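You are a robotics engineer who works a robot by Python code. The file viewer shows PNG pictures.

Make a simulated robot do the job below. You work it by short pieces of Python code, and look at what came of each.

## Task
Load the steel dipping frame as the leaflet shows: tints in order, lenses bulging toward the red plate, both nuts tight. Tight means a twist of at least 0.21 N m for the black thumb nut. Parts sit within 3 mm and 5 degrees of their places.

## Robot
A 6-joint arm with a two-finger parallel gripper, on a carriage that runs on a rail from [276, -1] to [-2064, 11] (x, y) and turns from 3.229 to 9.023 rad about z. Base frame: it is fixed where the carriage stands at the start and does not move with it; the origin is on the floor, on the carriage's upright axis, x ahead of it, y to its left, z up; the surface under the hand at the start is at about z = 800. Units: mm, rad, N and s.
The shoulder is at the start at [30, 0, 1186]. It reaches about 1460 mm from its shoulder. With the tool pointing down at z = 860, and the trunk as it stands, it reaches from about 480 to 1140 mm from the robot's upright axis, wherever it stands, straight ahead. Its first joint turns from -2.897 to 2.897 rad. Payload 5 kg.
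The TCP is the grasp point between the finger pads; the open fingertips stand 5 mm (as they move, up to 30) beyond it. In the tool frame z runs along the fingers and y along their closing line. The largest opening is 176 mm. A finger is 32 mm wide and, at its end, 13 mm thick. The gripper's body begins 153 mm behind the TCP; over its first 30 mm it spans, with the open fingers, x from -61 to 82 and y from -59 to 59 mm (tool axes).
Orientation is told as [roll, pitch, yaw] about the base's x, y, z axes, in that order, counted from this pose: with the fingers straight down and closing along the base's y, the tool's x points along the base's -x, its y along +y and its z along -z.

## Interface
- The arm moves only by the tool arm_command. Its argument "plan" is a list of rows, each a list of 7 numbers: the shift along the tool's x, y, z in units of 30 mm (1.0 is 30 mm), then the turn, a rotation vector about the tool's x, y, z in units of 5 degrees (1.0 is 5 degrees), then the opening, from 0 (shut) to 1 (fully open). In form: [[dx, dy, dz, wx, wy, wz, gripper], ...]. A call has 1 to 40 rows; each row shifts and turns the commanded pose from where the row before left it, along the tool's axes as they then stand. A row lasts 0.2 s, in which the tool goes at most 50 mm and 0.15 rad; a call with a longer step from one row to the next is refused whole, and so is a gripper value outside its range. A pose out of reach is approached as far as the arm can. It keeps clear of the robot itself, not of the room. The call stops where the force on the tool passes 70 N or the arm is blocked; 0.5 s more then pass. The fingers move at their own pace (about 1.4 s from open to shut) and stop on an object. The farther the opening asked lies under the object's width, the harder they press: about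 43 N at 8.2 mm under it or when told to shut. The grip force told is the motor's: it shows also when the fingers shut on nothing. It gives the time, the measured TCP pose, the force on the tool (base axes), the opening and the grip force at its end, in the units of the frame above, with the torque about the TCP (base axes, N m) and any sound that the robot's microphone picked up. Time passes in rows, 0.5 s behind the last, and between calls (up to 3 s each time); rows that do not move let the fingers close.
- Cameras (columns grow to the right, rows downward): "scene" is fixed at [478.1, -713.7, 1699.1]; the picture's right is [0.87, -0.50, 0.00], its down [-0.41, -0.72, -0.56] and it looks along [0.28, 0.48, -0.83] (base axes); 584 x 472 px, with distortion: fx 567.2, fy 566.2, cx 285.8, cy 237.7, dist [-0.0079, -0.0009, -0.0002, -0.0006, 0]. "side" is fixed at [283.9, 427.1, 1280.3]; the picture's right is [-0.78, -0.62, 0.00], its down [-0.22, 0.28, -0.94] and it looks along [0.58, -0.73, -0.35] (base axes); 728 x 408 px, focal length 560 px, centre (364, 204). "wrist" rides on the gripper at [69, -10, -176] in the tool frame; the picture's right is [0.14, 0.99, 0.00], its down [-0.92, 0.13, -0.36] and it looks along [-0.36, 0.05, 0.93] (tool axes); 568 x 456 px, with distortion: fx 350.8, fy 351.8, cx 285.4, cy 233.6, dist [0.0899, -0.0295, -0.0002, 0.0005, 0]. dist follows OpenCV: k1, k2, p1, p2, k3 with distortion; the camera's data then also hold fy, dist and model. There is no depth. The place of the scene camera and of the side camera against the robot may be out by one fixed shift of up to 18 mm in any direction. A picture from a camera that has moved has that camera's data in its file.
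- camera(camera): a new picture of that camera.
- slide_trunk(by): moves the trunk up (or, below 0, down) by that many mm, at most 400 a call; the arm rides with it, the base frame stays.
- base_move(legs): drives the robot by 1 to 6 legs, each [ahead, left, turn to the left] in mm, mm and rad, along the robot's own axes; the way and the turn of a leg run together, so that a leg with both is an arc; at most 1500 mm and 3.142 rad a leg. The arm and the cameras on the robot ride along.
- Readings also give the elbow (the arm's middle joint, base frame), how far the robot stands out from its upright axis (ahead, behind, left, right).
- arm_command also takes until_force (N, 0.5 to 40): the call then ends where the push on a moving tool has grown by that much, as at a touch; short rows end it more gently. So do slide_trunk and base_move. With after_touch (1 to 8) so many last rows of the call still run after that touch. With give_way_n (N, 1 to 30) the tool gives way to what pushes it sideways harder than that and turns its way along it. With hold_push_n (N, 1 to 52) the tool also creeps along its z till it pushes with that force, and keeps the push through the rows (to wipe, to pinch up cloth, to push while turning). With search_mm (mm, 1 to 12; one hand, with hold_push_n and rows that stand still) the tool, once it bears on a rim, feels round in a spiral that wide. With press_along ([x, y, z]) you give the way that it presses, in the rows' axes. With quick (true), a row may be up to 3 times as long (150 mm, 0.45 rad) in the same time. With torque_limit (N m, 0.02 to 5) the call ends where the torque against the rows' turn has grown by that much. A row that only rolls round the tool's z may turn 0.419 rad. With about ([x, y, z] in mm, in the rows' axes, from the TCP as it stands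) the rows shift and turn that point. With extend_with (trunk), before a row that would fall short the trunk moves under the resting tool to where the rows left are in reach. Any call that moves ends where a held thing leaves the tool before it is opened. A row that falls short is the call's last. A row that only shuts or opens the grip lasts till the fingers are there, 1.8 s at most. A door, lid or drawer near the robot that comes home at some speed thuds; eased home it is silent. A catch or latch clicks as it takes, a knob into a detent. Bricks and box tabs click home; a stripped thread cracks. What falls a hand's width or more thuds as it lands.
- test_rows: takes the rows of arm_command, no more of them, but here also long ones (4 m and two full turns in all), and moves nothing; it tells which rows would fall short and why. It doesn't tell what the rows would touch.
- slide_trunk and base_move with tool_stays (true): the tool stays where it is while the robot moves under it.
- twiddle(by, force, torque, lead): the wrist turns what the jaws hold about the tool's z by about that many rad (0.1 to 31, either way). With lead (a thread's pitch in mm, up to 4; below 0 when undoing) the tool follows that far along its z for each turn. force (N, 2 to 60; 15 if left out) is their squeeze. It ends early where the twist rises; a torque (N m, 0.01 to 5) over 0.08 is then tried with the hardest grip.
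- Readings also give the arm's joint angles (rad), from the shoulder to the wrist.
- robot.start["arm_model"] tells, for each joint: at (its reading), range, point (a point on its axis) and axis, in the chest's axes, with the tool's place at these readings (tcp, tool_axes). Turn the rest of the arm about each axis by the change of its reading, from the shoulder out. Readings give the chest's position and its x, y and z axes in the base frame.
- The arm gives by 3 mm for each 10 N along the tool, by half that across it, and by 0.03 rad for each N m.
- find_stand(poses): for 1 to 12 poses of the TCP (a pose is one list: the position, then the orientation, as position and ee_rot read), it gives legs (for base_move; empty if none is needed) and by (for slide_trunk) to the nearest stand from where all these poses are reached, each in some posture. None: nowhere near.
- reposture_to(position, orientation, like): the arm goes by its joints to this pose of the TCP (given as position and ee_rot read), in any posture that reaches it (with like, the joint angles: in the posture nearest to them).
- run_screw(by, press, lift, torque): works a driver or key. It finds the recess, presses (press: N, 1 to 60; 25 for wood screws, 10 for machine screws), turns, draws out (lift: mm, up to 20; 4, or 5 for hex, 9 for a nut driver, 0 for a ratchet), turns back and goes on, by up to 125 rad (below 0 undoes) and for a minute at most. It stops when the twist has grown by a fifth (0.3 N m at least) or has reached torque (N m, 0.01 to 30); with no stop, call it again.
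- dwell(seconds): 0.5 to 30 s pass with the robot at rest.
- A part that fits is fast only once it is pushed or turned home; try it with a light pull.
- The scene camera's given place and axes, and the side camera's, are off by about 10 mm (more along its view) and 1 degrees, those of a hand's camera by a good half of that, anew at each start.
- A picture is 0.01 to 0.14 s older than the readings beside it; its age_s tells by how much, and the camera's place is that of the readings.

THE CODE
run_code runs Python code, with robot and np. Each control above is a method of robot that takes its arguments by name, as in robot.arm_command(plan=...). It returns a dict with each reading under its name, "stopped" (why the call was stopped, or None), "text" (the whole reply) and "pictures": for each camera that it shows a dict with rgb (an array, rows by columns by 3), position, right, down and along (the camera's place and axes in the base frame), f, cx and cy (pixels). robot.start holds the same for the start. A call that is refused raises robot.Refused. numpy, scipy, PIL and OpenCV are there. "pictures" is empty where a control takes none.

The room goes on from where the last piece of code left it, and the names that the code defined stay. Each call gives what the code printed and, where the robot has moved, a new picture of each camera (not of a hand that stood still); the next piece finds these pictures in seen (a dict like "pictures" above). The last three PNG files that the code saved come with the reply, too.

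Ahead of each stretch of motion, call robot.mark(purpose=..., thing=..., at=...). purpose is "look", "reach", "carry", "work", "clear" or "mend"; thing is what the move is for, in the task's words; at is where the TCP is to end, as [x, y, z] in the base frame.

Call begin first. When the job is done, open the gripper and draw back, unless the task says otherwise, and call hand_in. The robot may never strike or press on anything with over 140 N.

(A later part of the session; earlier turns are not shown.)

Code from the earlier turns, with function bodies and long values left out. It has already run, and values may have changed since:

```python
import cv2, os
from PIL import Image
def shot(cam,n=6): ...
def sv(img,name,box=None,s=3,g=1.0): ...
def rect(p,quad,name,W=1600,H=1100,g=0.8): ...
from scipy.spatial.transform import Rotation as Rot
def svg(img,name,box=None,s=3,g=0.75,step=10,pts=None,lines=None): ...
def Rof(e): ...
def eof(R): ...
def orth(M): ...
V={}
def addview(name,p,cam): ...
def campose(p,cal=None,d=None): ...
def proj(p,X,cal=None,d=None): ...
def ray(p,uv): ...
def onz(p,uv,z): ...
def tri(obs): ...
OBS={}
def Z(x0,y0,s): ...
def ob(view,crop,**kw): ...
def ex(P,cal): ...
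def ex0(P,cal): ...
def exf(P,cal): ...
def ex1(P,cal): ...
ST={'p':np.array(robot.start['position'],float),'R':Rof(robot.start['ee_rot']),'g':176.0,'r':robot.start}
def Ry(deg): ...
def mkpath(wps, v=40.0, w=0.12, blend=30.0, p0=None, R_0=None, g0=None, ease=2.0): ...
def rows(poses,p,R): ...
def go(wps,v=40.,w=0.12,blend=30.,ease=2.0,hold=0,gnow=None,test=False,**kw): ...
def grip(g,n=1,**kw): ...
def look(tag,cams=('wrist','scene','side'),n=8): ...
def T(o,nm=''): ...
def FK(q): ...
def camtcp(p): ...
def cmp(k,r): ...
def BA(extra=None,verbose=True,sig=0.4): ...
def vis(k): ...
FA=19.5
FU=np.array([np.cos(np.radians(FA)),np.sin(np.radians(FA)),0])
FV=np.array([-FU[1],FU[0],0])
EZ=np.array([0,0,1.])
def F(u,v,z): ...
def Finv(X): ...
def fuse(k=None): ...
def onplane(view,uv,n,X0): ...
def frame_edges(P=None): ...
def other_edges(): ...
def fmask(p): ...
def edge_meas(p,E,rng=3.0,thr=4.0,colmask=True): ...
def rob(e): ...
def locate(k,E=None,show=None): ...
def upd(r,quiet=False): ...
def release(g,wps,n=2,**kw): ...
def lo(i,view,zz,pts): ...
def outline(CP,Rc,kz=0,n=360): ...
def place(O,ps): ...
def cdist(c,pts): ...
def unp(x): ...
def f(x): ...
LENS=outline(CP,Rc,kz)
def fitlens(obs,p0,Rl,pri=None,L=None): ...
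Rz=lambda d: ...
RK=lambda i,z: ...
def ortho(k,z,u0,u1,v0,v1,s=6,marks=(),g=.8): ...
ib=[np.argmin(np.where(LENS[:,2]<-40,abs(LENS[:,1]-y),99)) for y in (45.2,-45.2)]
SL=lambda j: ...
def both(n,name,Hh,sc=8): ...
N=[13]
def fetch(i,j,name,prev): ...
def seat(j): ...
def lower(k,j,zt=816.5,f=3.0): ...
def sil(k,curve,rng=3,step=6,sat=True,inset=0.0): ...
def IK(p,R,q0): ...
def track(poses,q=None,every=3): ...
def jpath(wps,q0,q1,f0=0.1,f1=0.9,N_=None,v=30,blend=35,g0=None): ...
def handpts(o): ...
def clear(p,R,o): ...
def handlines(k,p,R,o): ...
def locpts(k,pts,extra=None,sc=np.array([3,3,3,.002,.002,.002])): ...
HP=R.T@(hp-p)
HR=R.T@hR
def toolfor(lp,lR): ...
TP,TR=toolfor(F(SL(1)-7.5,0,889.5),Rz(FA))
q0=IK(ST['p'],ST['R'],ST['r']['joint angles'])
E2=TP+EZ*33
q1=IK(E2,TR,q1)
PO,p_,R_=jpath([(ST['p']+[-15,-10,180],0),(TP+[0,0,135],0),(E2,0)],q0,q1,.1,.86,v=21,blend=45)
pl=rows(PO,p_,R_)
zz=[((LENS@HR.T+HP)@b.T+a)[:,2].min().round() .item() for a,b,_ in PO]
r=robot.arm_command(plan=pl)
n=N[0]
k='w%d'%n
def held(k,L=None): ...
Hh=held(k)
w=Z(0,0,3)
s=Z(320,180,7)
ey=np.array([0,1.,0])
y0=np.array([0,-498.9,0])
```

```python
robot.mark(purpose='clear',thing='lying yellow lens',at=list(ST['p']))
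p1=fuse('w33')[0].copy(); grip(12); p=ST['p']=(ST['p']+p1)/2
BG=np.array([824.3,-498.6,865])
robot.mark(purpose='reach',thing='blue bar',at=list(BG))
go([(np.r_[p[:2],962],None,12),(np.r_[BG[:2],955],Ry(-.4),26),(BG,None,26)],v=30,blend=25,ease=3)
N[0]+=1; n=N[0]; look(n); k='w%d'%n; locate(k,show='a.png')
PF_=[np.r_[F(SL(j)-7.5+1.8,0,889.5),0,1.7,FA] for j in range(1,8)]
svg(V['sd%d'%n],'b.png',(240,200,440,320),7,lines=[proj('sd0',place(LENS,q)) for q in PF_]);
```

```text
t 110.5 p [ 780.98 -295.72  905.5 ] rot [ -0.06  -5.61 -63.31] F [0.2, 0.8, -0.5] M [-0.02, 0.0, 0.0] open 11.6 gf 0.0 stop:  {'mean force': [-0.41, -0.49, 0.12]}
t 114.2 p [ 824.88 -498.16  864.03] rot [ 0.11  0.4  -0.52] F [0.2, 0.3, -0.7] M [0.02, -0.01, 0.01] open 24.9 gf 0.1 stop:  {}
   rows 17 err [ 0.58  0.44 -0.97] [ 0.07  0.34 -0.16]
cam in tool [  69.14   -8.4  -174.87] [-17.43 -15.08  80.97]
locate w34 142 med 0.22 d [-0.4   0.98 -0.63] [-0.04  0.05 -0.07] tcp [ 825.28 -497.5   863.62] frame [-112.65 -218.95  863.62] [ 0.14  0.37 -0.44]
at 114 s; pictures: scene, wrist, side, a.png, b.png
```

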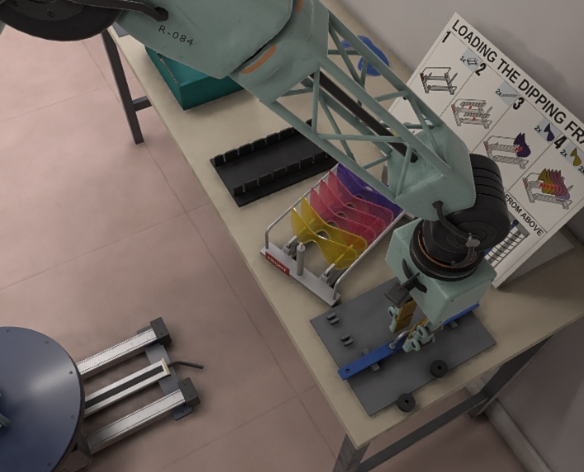

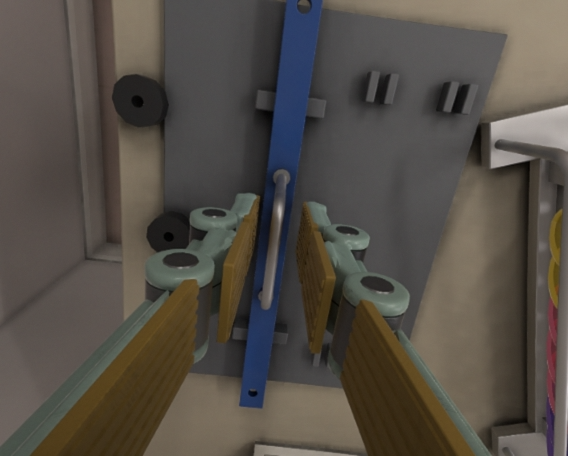

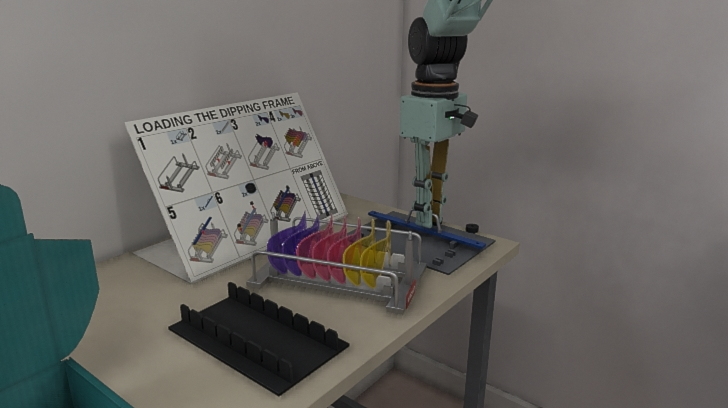

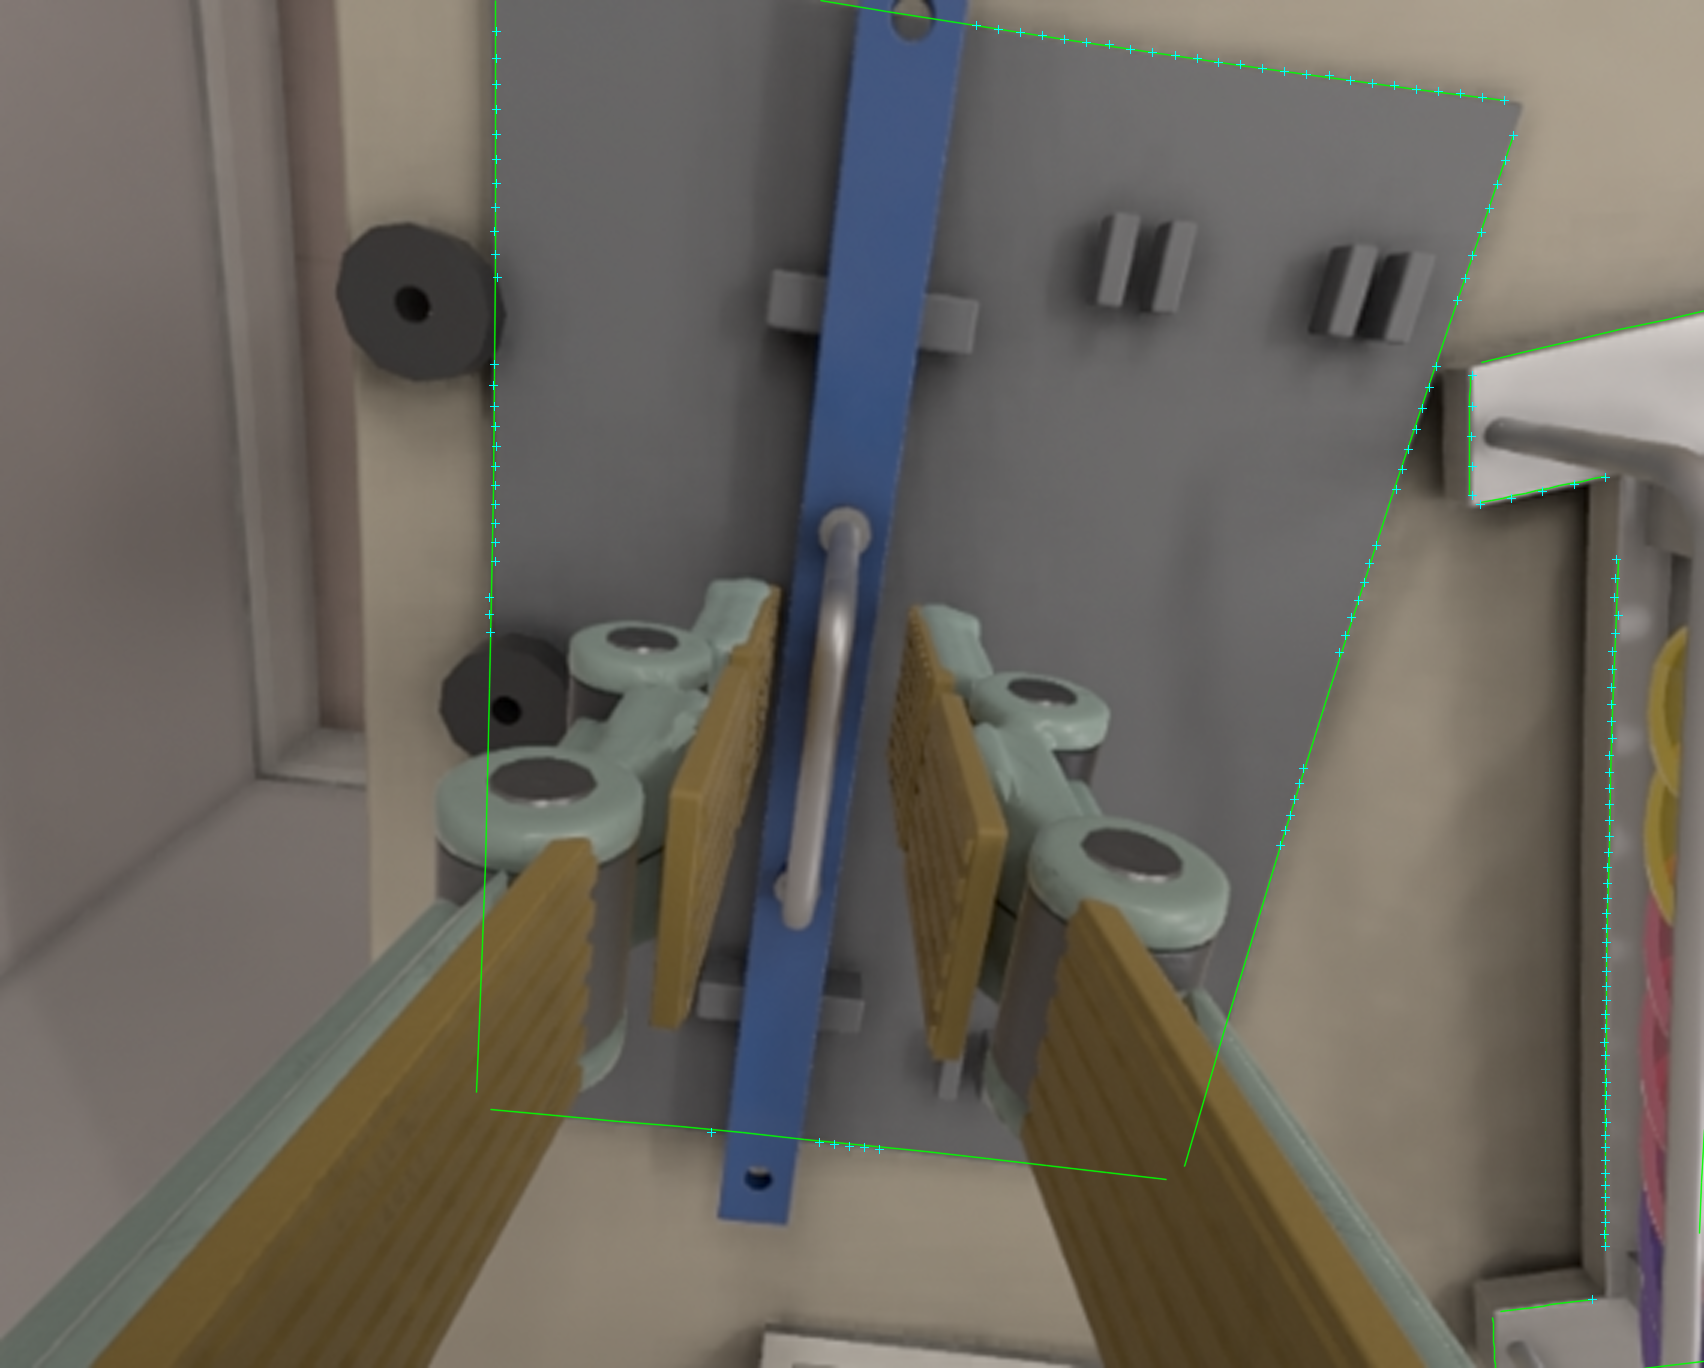

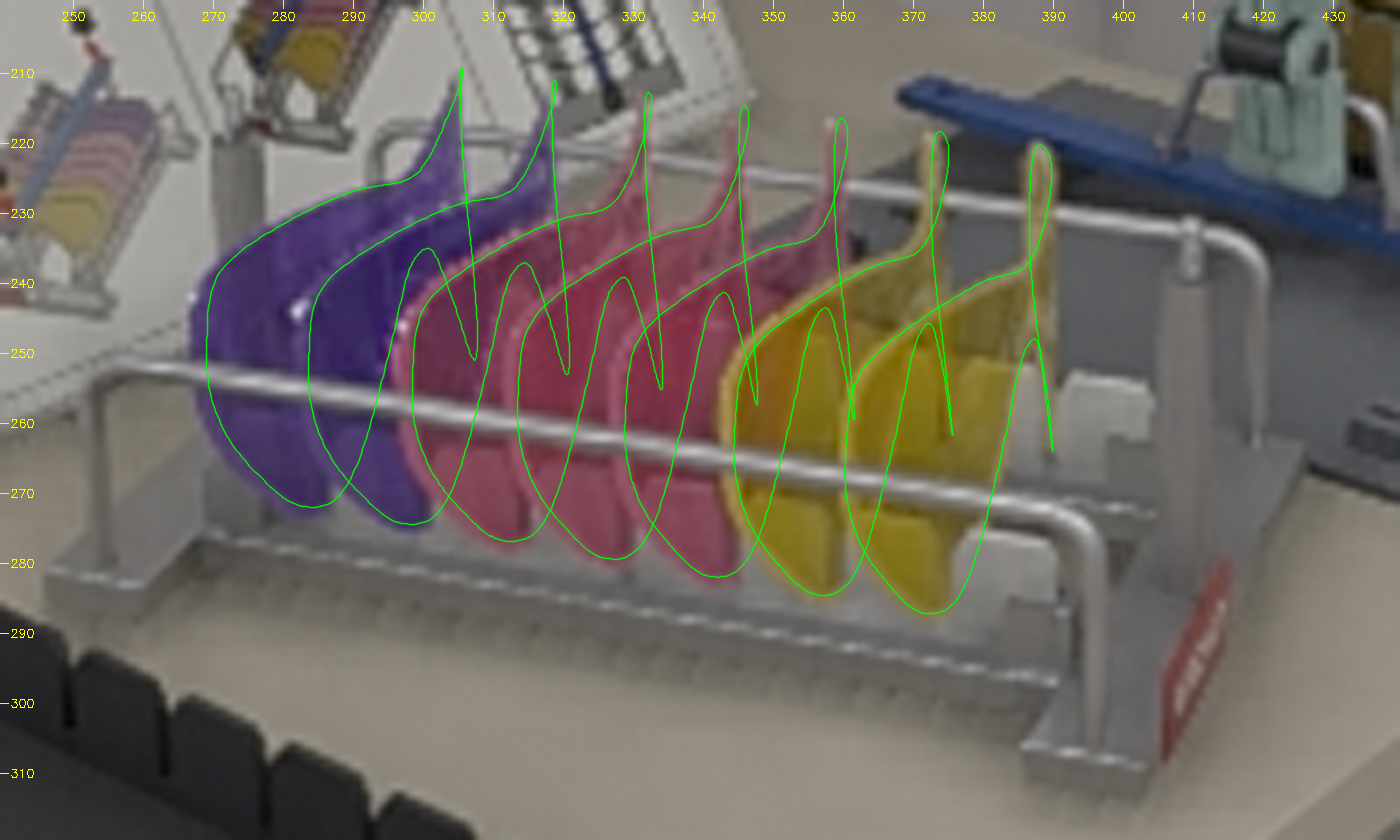

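```python
w=Z(0,0,3); print(onz('w34',w(913,17),821),onz('w34',w(758,1179),821),np.linalg.norm(onz('w34',w(890,17),821)-onz('w34',w(936,17),821)))
ob('w34',(0,0,3),N1=(412,304),N2=(506,710))
ST['p'],ST['R']=vis('w34'); p=ST['p'].copy(); R=ST['R'].copy()
t=p+[-2.5,-1.4,1]; Rn=Ry(-.4)
r=robot.arm_command(plan=rows([(t,Rn,18),(t,Rn,11),(t,Rn,0),(t,Rn,0)],p,R)); ST['g']=0; upd(r)
N[0]+=1; n=N[0]; look(n); k='w%d'%n; locate(k)
a=svg(V[k],None,(280,0,335,40),12); b=svg(V[k],None,(228,372,283,412),12); Image.fromarray(np.hstack([a,b])).save('a.png')
```

```text
[ 713.97 -497.69  821.  ] [ 964.12 -499.3   821.  ] 7.66255823024712
t 115.4 p [ 823.33 -500.5   865.31] rot [-0.11 -0.29 -0.52] F [1.4, 0.2, -0.1] M [-0.02, -0.02, -0.02] open 5.6 gf 40.3 stop:  {'mean force': [0.03, 0.46, 0.03]}
cam in tool [  70.2    -9.4  -176.77] [-17.36 -15.13  81.14]
locate w35 156 med 0.27 d [0.53 0.95 0.74] [-0.08  0.05 -0.06] tcp [ 823.1  -500.19  865.52] frame [-115.61 -220.76  865.52] [-0.17 -0.24 -0.53]
at 115 s; pictures: scene, wrist, side, a.png
```

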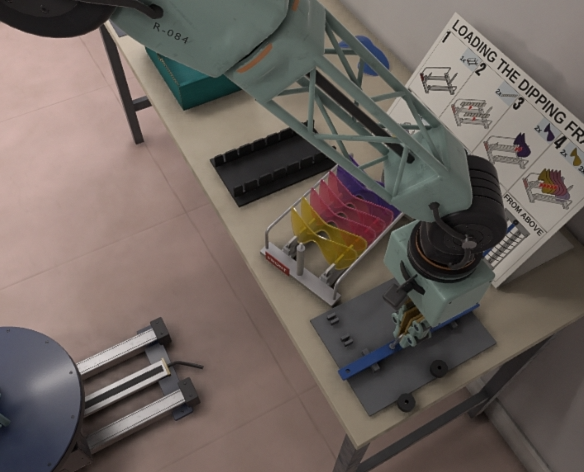

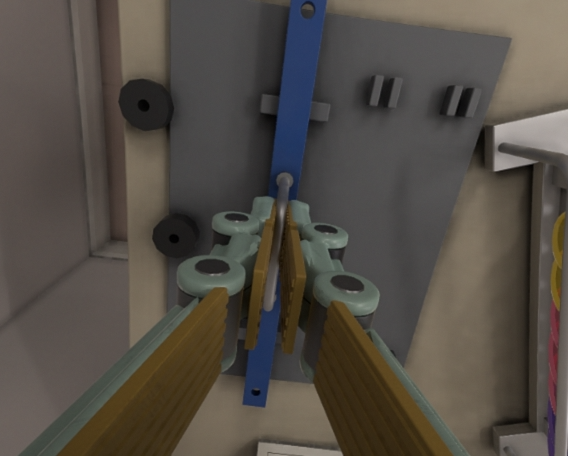

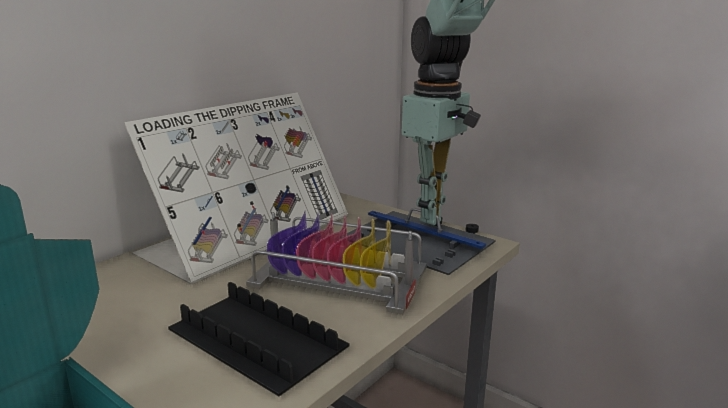

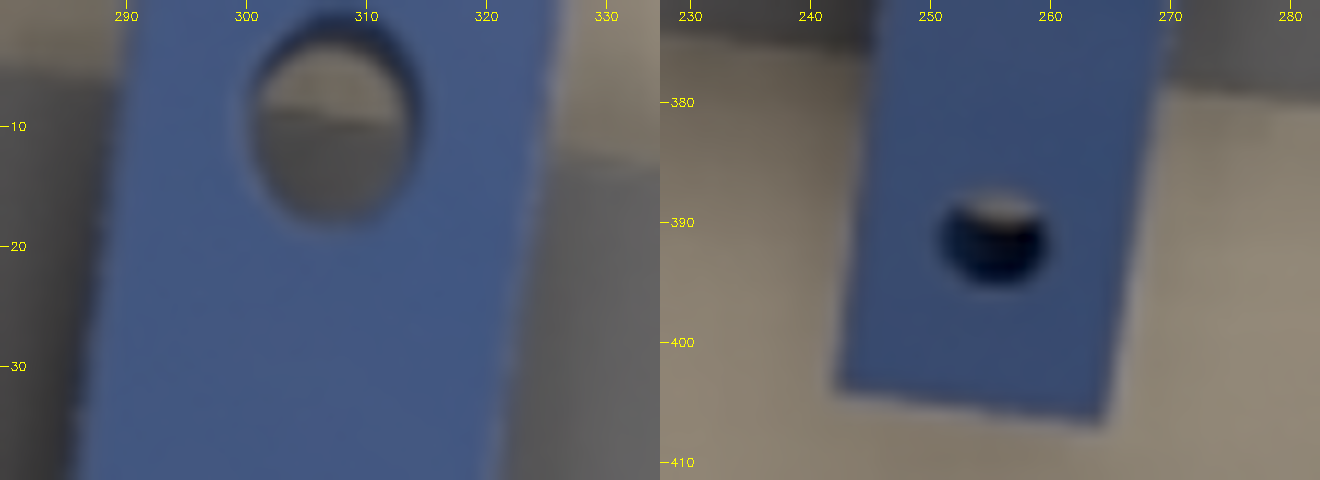

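```python
p,R=vis('w35'); HB=np.array([onz('w35',(307.5,9.6),821),onz('w35',(255.4,391.3),821)]); HT=(HB-p)@R; print(HB,HT,np.linalg.norm(HB[1]-HB[0]))
d=HB[1]-HB[0]; Rb=Rz(FA-np.degrees(np.arctan2(d[1],d[0])))@R
TB=F(0,0,916.5)-Rb@HT.mean(0); print(Finv(TB))
ST['p'],ST['R']=p,R
robot.mark(purpose='carry',thing='blue bar',at=list(TB-[0,0,18]))
go([(p+[0,0,120],None,0),(TB+[0,0,32],Rb,0),(TB,None,0)],v=28,blend=30,ease=3)
N[0]+=1; n=N[0]; look(n); k='w%d'%n; p,R=locate(k,show='c.png'); print(Finv(HT@R.T+p))
def barviews(n):
    k='w%d'%n; p,R=vis(k); Hh=HT@R.T+p; st=[F(-125.7,0,905.5),F(125.7,0,905.5)]
    a=svg(V[k],None,(280,0,335,40),12,pts=proj(k,st)); b=svg(V[k],None,(228,372,283,412),12,pts=proj(k,st)); Image.fromarray(np.hstack([a,b])).save('a.png')
    ims=[]
    for c in ('sd','sc'):
        row=[]
        for i in (0,1):
            m=proj(c+'0',st[i]).astype(int); row.append(svg(V[c+str(n)],None,(m[0]-20,m[1]-16,m[0]+20,m[1]+16),16,pts=proj(c+'0',[Hh[i],st[i]])))
        ims.append(np.hstack(row))
    Image.fromarray(np.vstack(ims)).save('b.png')
barviews(n)
```

```text
[[ 713.61 -498.4   821.  ]
 [ 964.19 -500.24  821.  ]] [[ 109.69    0.9    44.05]
 [-140.9     1.4    45.11]] 250.59327333471327
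[-15.79  -0.99 961.02]
t 119.2 p [ 841.64 -259.81  962.39] rot [ 0.06 -0.17 19.42] F [0.7, 0.0, -1.1] M [0.0, -0.03, 0.0] open 5.6 gf 40.8 stop:  {}
   rows 17 err [-2.18 -0.1   1.37] [0.17 0.15 0.01]
cam in tool [  66.71   -9.91 -174.91] [-17.43 -15.16  81.02]
locate w36 82 med 0.19 d [ 0.65 -0.15 -0.33] [ 0.03 -0.04  0.05] tcp [ 843.46 -259.67  961.31] frame [-16.13  -0.83 961.31] [ 0.02 -0.12 19.32]
[[-125.72    0.43  917.02]
 [ 124.87    0.14  916.51]]
at 119 s; pictures: scene, wrist, side, c.png, a.png, b.png
```

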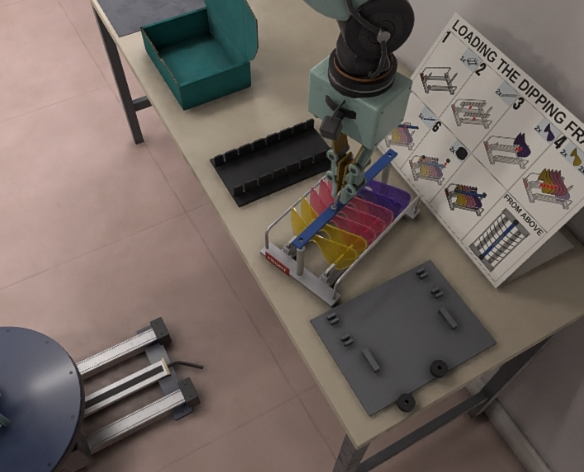

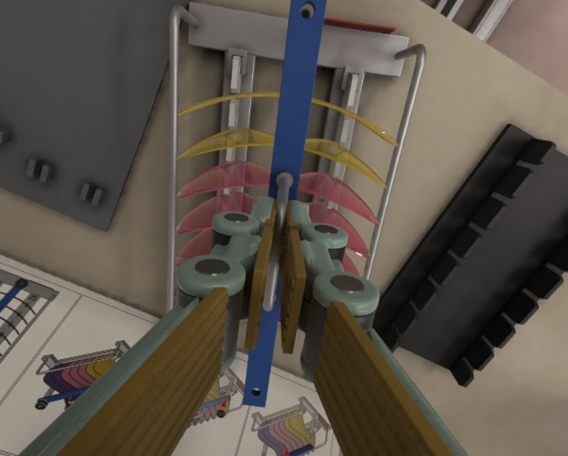

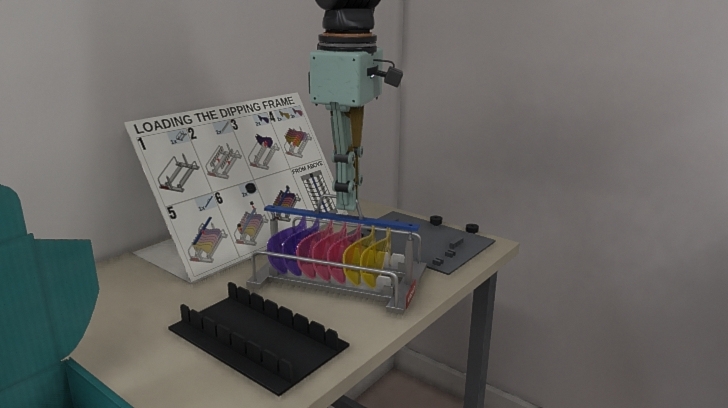

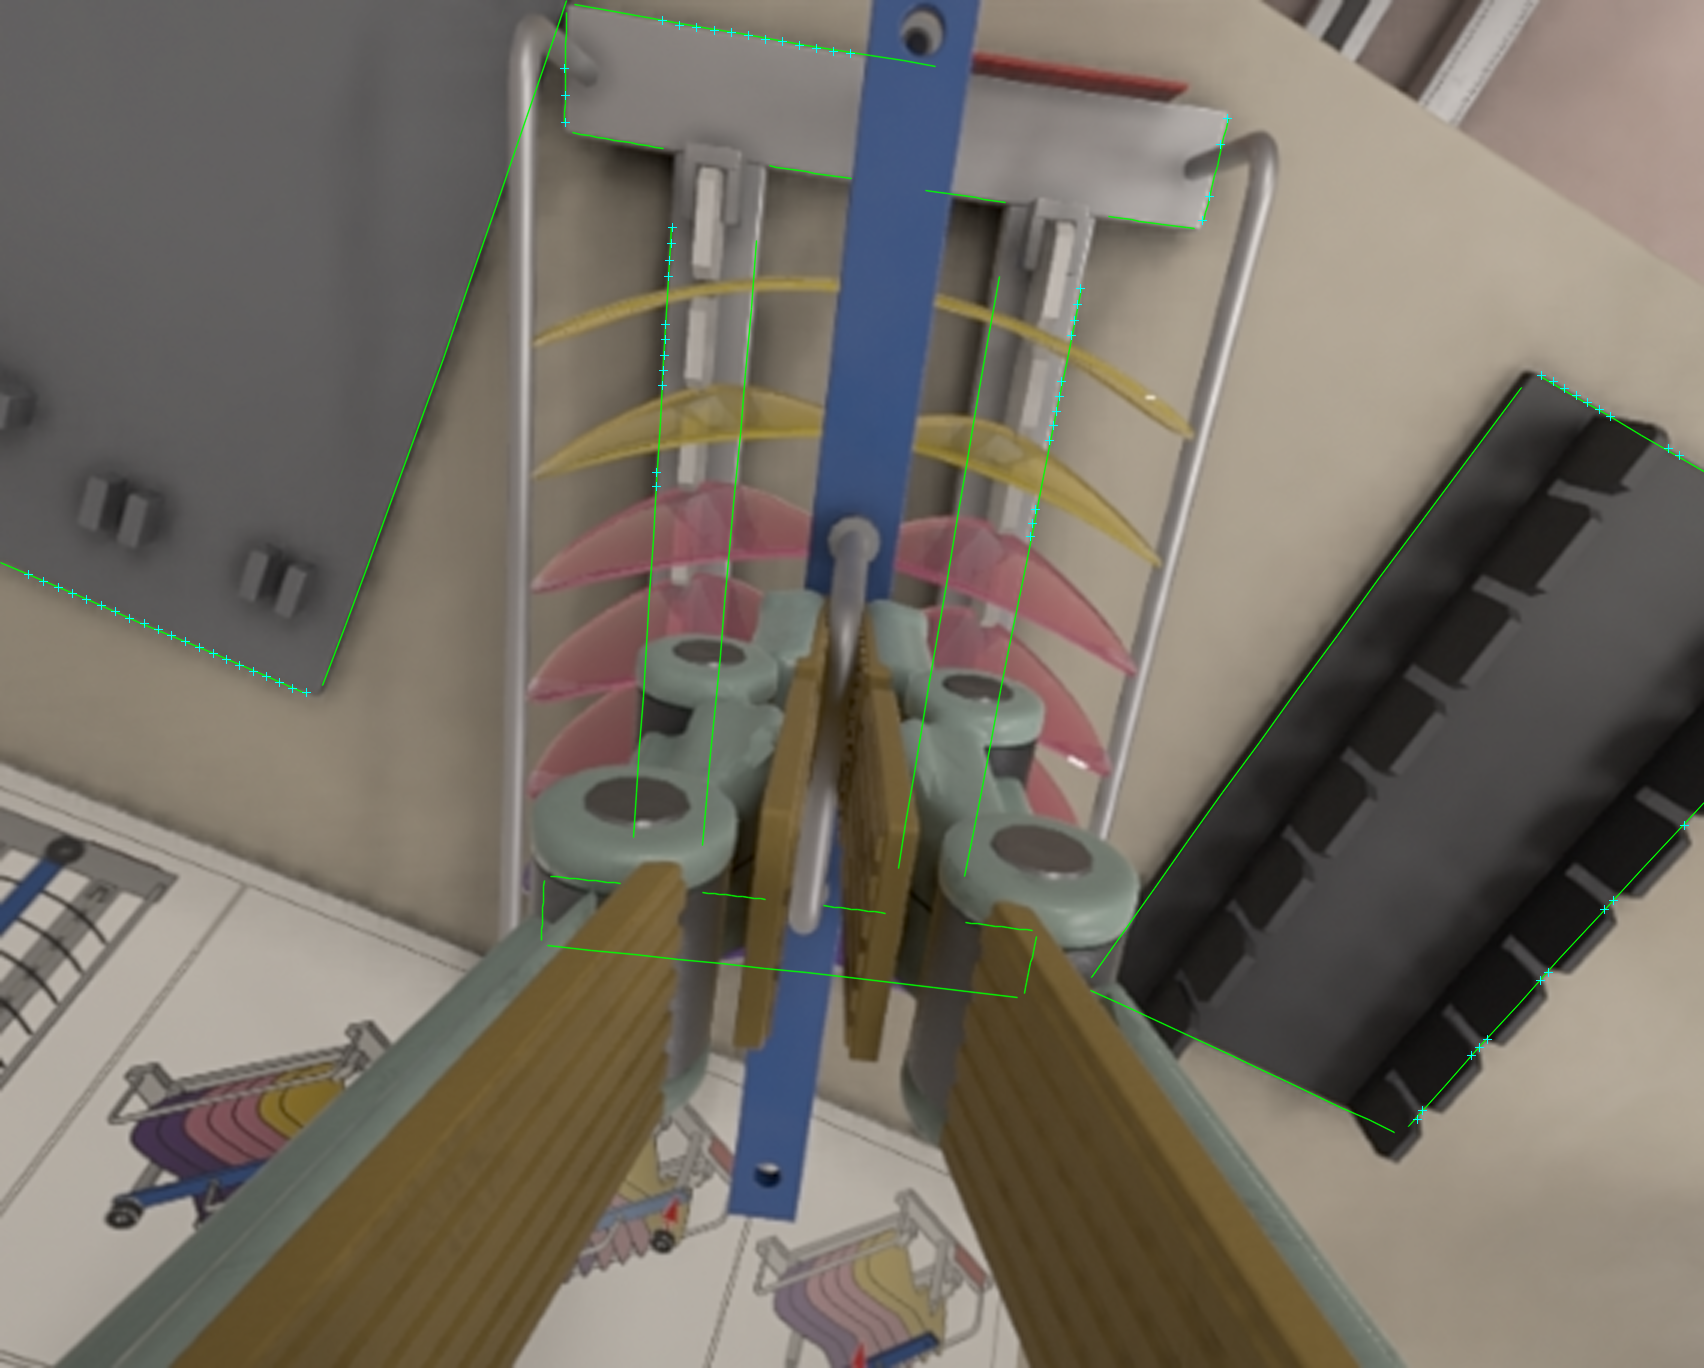

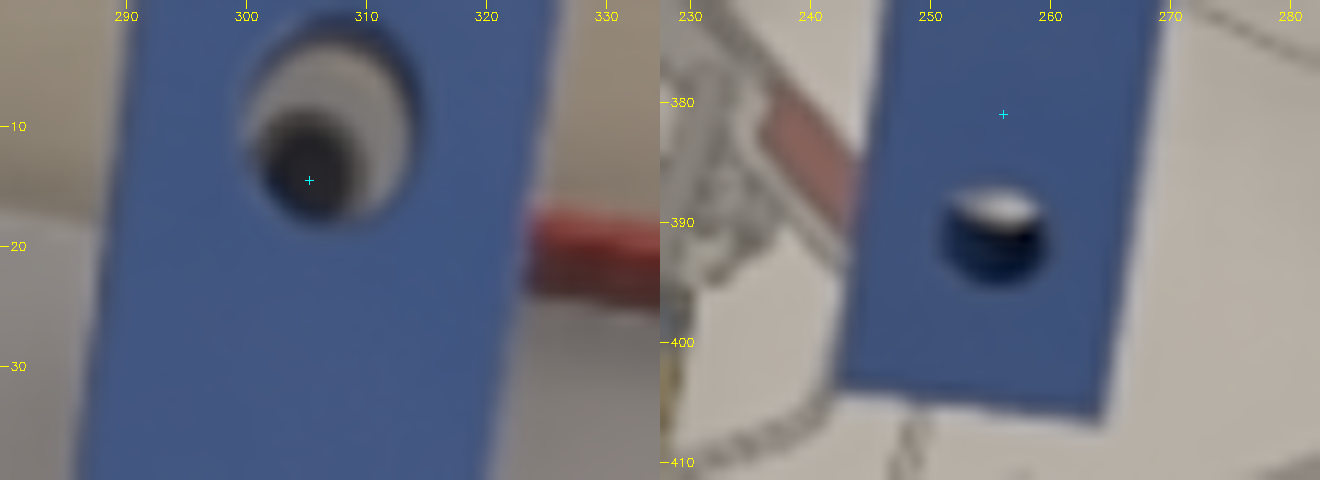

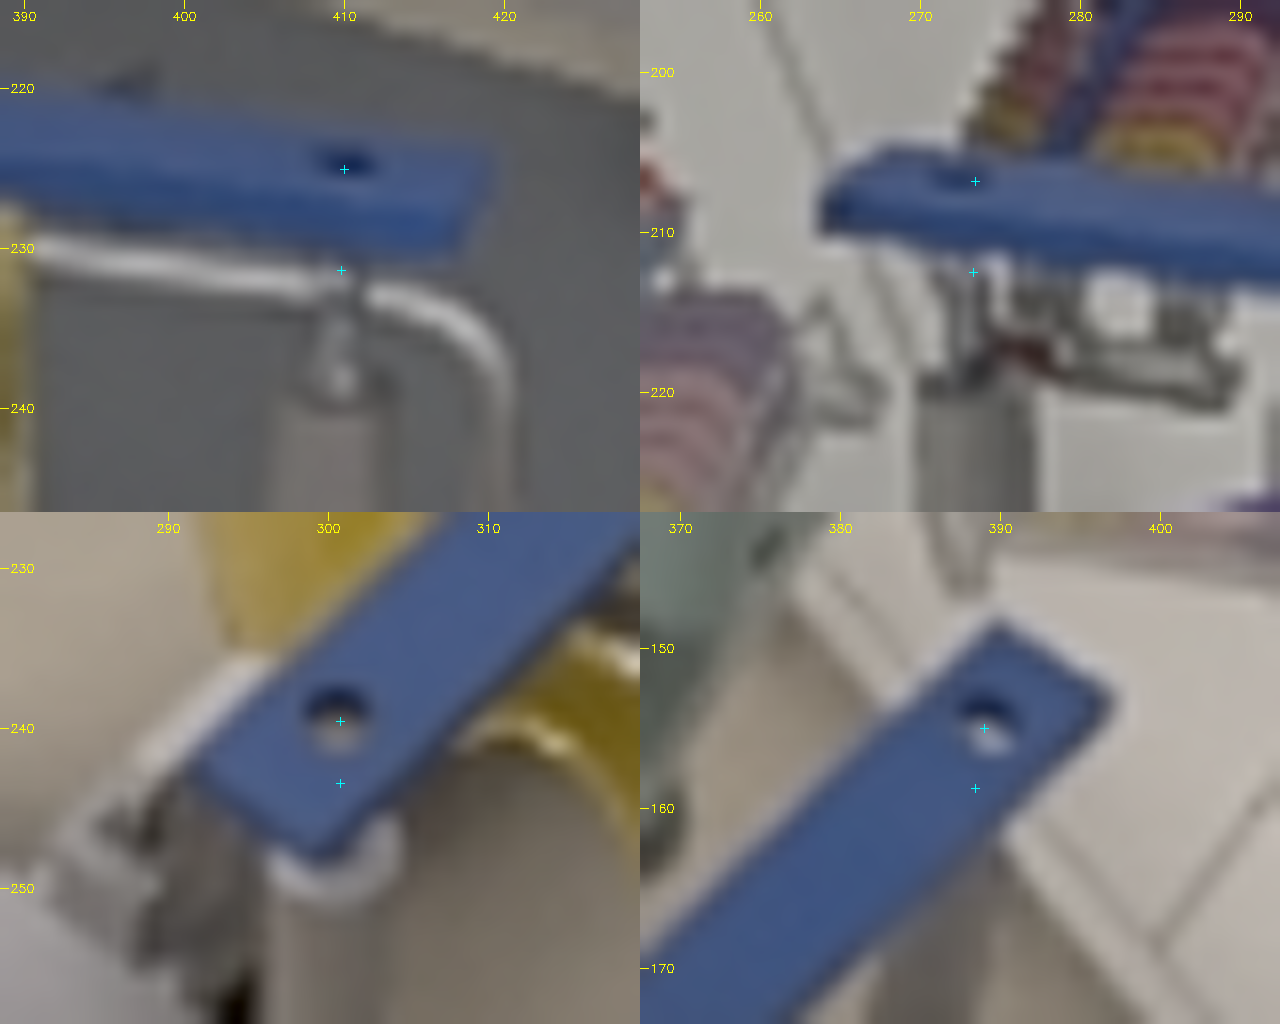

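```python
ST['p'],ST['R']=vis('w36'); p=ST['p'].copy(); d=0.1*FU-0.4*FV
go([(p+d+[0,0,-2],None,0),(p+d+[0,0,-21],None,0)],v=2.5,blend=1,ease=2,until_force=5)
N[0]+=1; n=N[0]; look(n); k='w%d'%n; p,R=locate(k); print(Finv(HT@R.T+p)); barviews(n)
```

```text
t 121.7 p [ 842.65 -259.89  942.98] rot [-0.06 -0.23 19.6 ] F [0.3, 0.6, 2.0] M [-0.01, 0.05, 0.02] open 5.6 gf 40.4 stop:  {}
   rows 11 err [-1.04  0.13  2.67] [-0.02 -0.1   0.22]
cam in tool [  68.52  -10.05 -175.36] [-17.45 -15.21  81.11]
locate w37 71 med 0.29 d [0.83 0.35 0.11] [ 0.02 -0.05  0.03] tcp [ 843.46 -260.11  942.19] frame [-16.27  -1.24 942.19] [-0.06 -0.22 19.38]
[[-125.79   -0.15  897.71]
 [ 124.81   -0.2   897.62]]
at 122 s; pictures: scene, wrist, side, a.png, b.png
```

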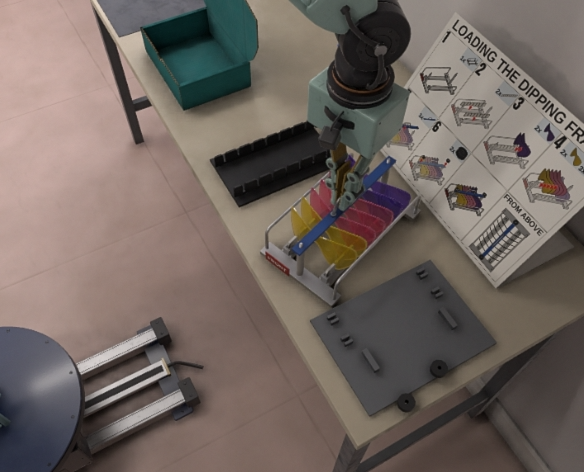

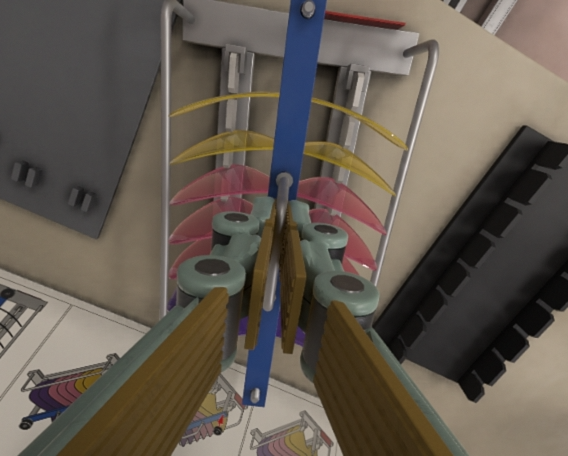

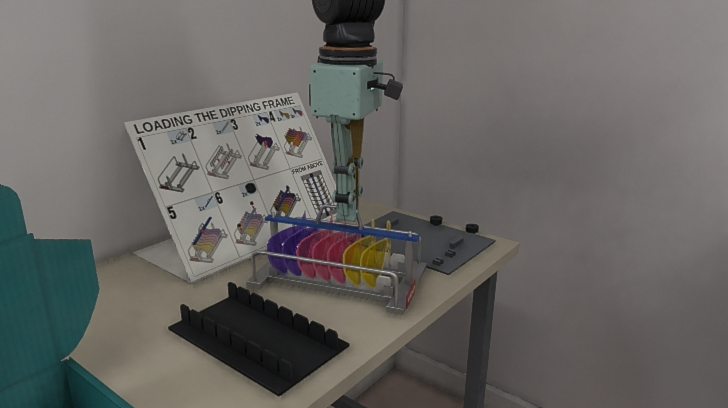

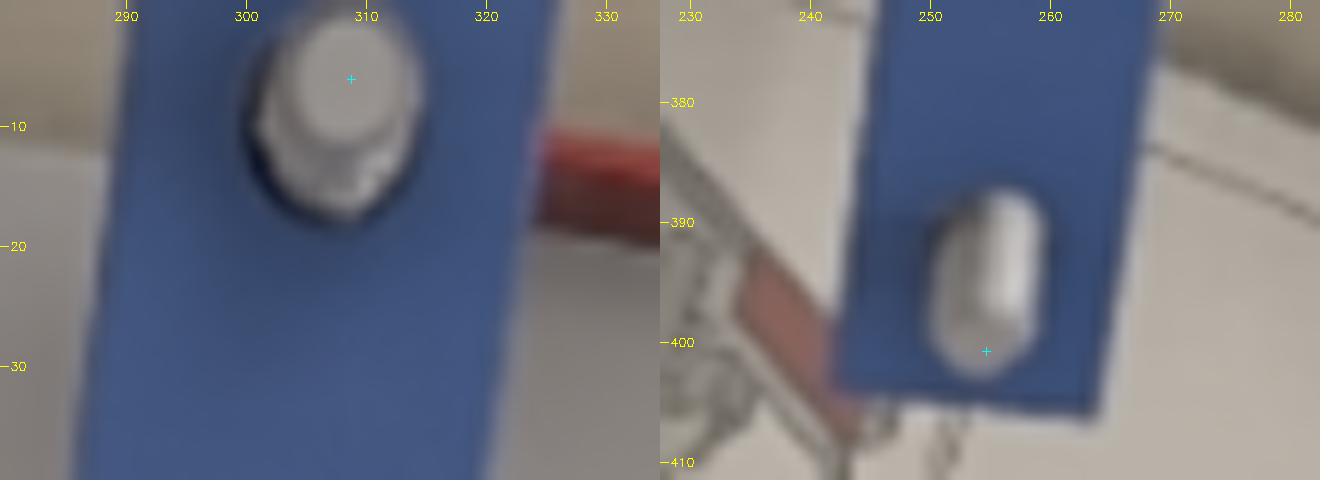

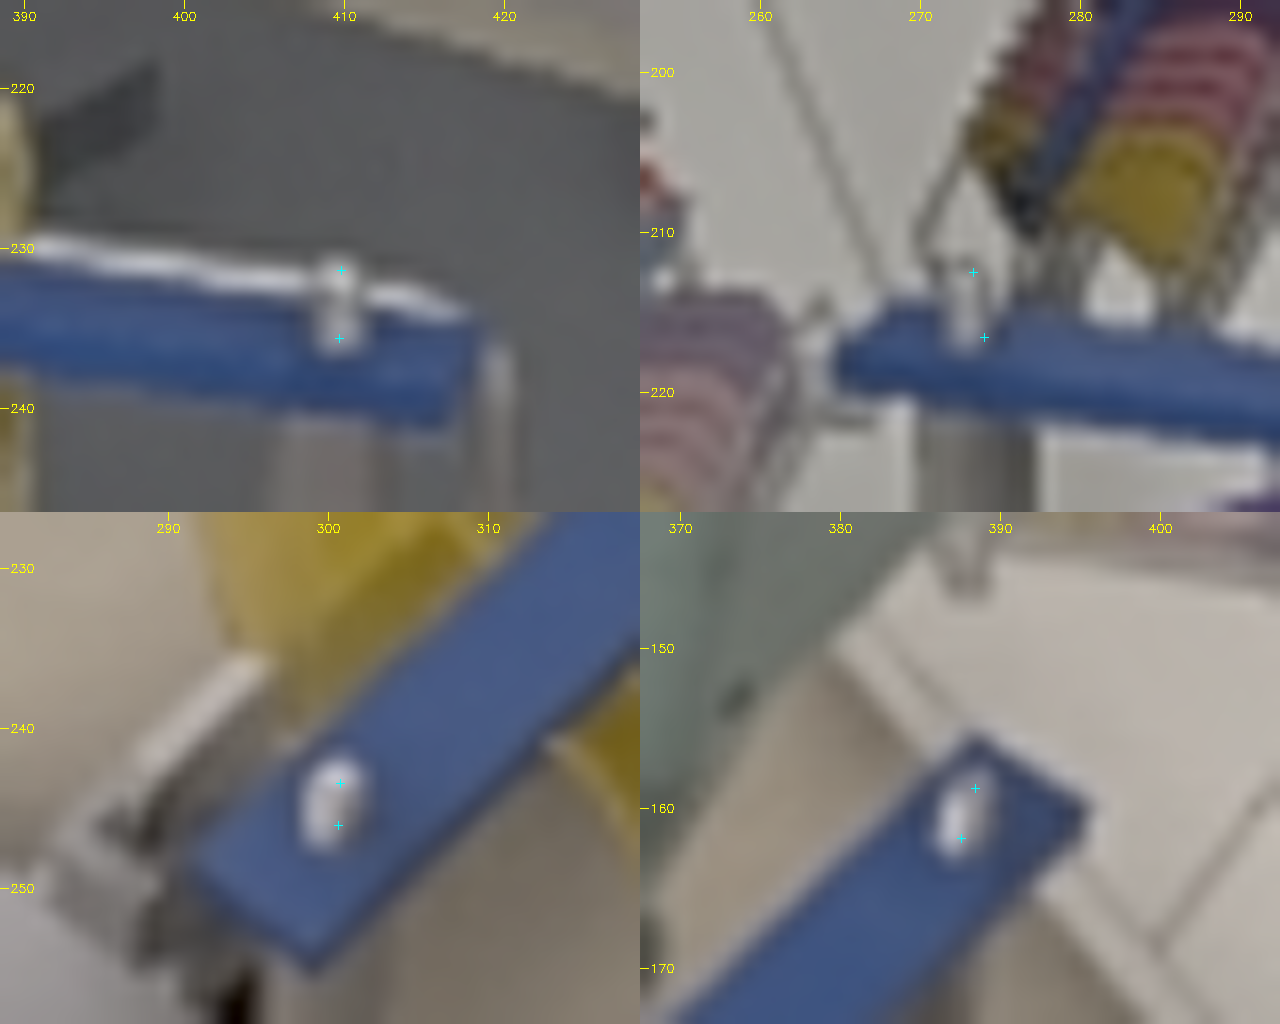

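```python
ob('w7',(0,10,6),N1=(139,239),N2=(439,1196))
N1=T(OBS['N1']); N2=T(OBS['N2'])
def orthoxy(k,c,h=22,s=9,g=.5):
    xx,yy=np.meshgrid(np.arange(-h,h,1/s),np.arange(h,-h,-1/s)); X=np.stack([xx+c[0],yy+c[1],xx*0+c[2]],-1)
    q=proj(k,X).astype(np.float32); im=cv2.remap(V[k]['rgbf'],q[...,0],q[...,1],cv2.INTER_CUBIC); im=np.ascontiguousarray(np.clip(im*2.6,0,255).astype(np.uint8))
    cv2.circle(im,(h*s,h*s),15*s,(0,255,0),1); cv2.drawMarker(im,(h*s,h*s),(0,255,0),0,9,1); return im
Image.fromarray(np.vstack([np.hstack([orthoxy(k,c) for k in ('w1','w7','w34','w35')]) for c in (N1,N2)])).save('a.png')
svg(V['sd37'],'b.png',(420,205,490,245),16,g=.5,pts=[proj('sd0',c-[0,0,h]) for c in (N1,N2) for h in (0,6,12,18)]);
```

```text
[ 769.06 -583.94  814.31] [0.3, 0.3, 0.2, 1.8, 1.0]
 [ 846.7  -564.72  819.82] [0.5, 0.3, 0.1, 0.4, 0.7, 0.8, 0.8]
at 122 s; pictures: a.png, b.png
```

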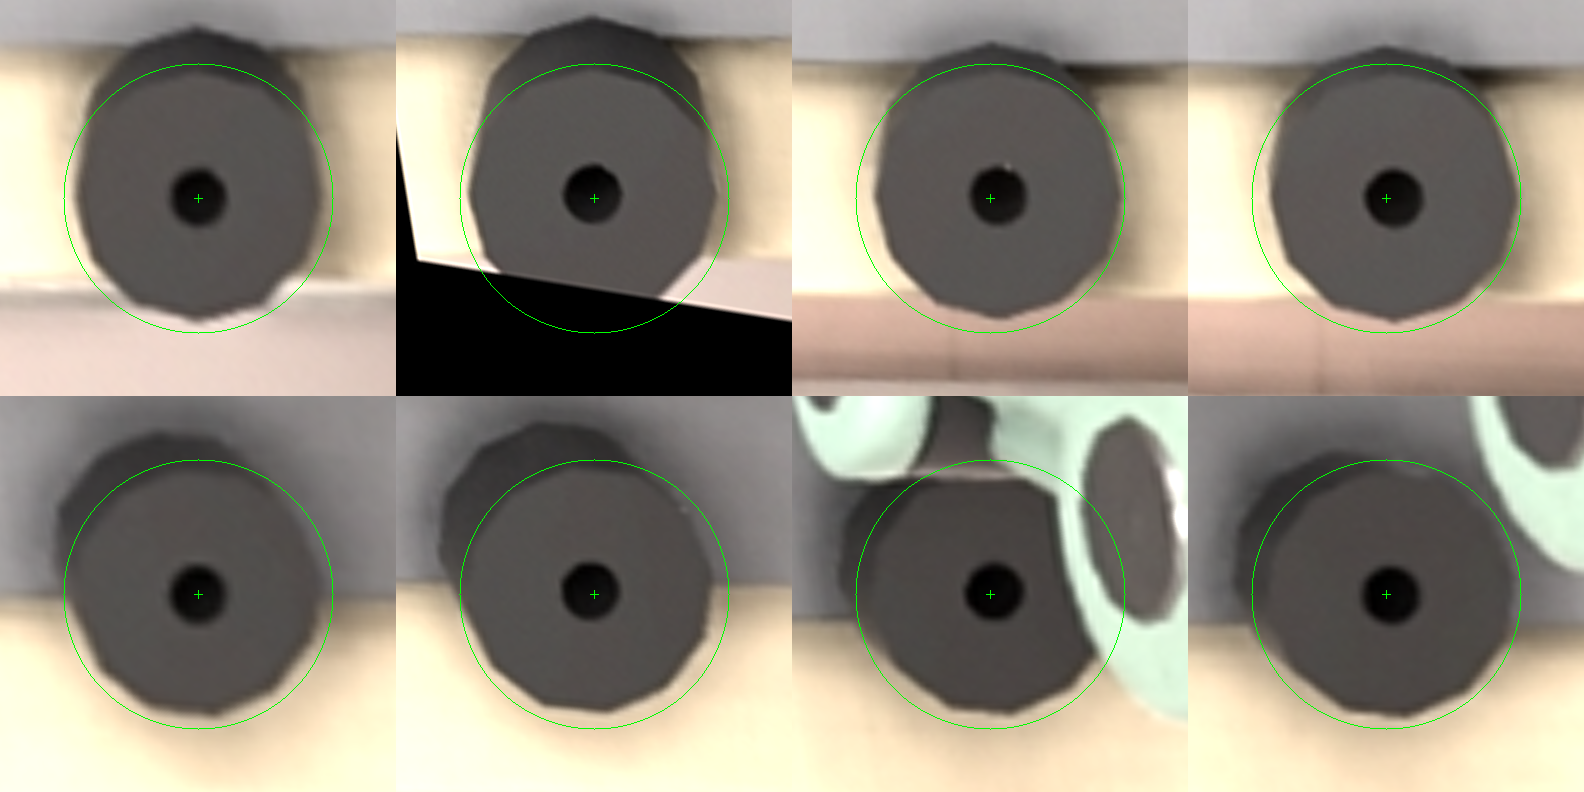

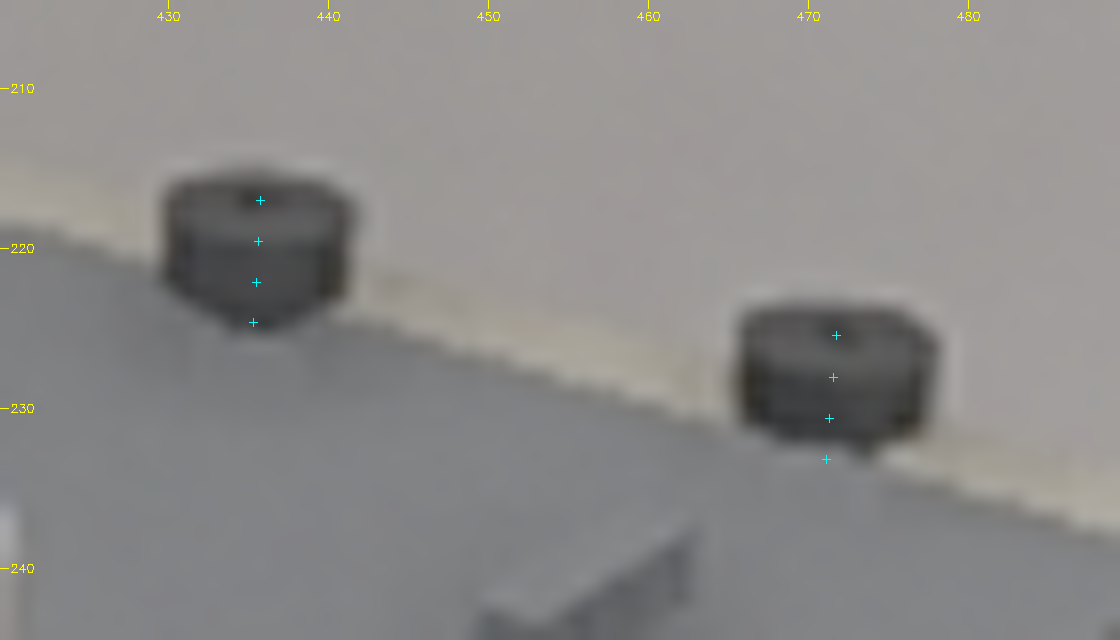

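```python
A=[];B=[]
for k,p in V.items():
    if p['cam']=='wrist' and p['d'].any() and 'tcp' in p and p['Rt'][2,2]<-.99:
        a,R=vis(k); A.append(np.c_[np.eye(2),-R[:2,:2]]); B.append((a-p['tcp'])[:2])
s_=np.linalg.lstsq(np.vstack(A),np.concatenate(B),rcond=None)[0]; print('map offset, axis in tool',s_)
AX=np.array([-.6,.4,0])
robot.mark(purpose='clear',thing='blue bar',at=list(ST['p']))
grip(20); ST['p'],ST['R']=vis('w37'); p=ST['p'].copy()
Rn=Ry(23); NG=np.r_[N2[:2]+[.2,0],838.8]-Rn@AX
robot.mark(purpose='reach',thing='first thumb nut',at=list(NG))
go([(p+[0,0,42],None,20),(np.r_[NG[:2],935],Rn,40),(NG,None,40)],v=30,blend=18,ease=3)
N[0]+=1; n=N[0]; look(n); k='w%d'%n; p,R=locate(k); print('nut in tool',R.T@(N2-p))
svg(V[k],'a.png',(215,160,345,290),8,g=.55,pts=[proj(k,N2),proj(k,p+R@(AX+[0,0,p[2]-N2[2]]))]);
```

```text
map offset, axis in tool [ 0.95  0.47 -0.53  0.42]
t 122.5 p [ 843.35 -260.55  941.13] rot [-0.06 -0.23 19.6 ] F [0.8, -0.6, -0.2] M [0.03, 0.01, 0.02] open 20.1 gf 0.1 stop:  {'mean force': [-0.26, 0.25, 1.34]}
t 126.4 p [ 846.46 -564.77  838.1 ] rot [ 0.23  0.34 22.98] F [-0.1, -0.3, 0.6] M [-0.01, 0.03, 0.04] open 38.6 gf 0.1 stop:  {}
   rows 18 err [-0.04  0.55 -0.7 ] [0.07 0.37 0.01]
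cam in tool [  68.71   -9.85 -175.26] [-17.43 -15.26  81.12]
locate w38 68 med 0.14 d [ 1.09  0.28 -0.04] [-0.01  0.06  0.01] tcp [ 846.83 -564.43  837.37] frame [-114.68 -289.23  837.37] [ 0.22  0.26 22.89]
nut in tool [ 0.15 -0.29 17.55]
at 126 s; pictures: scene, wrist, side, a.png
```

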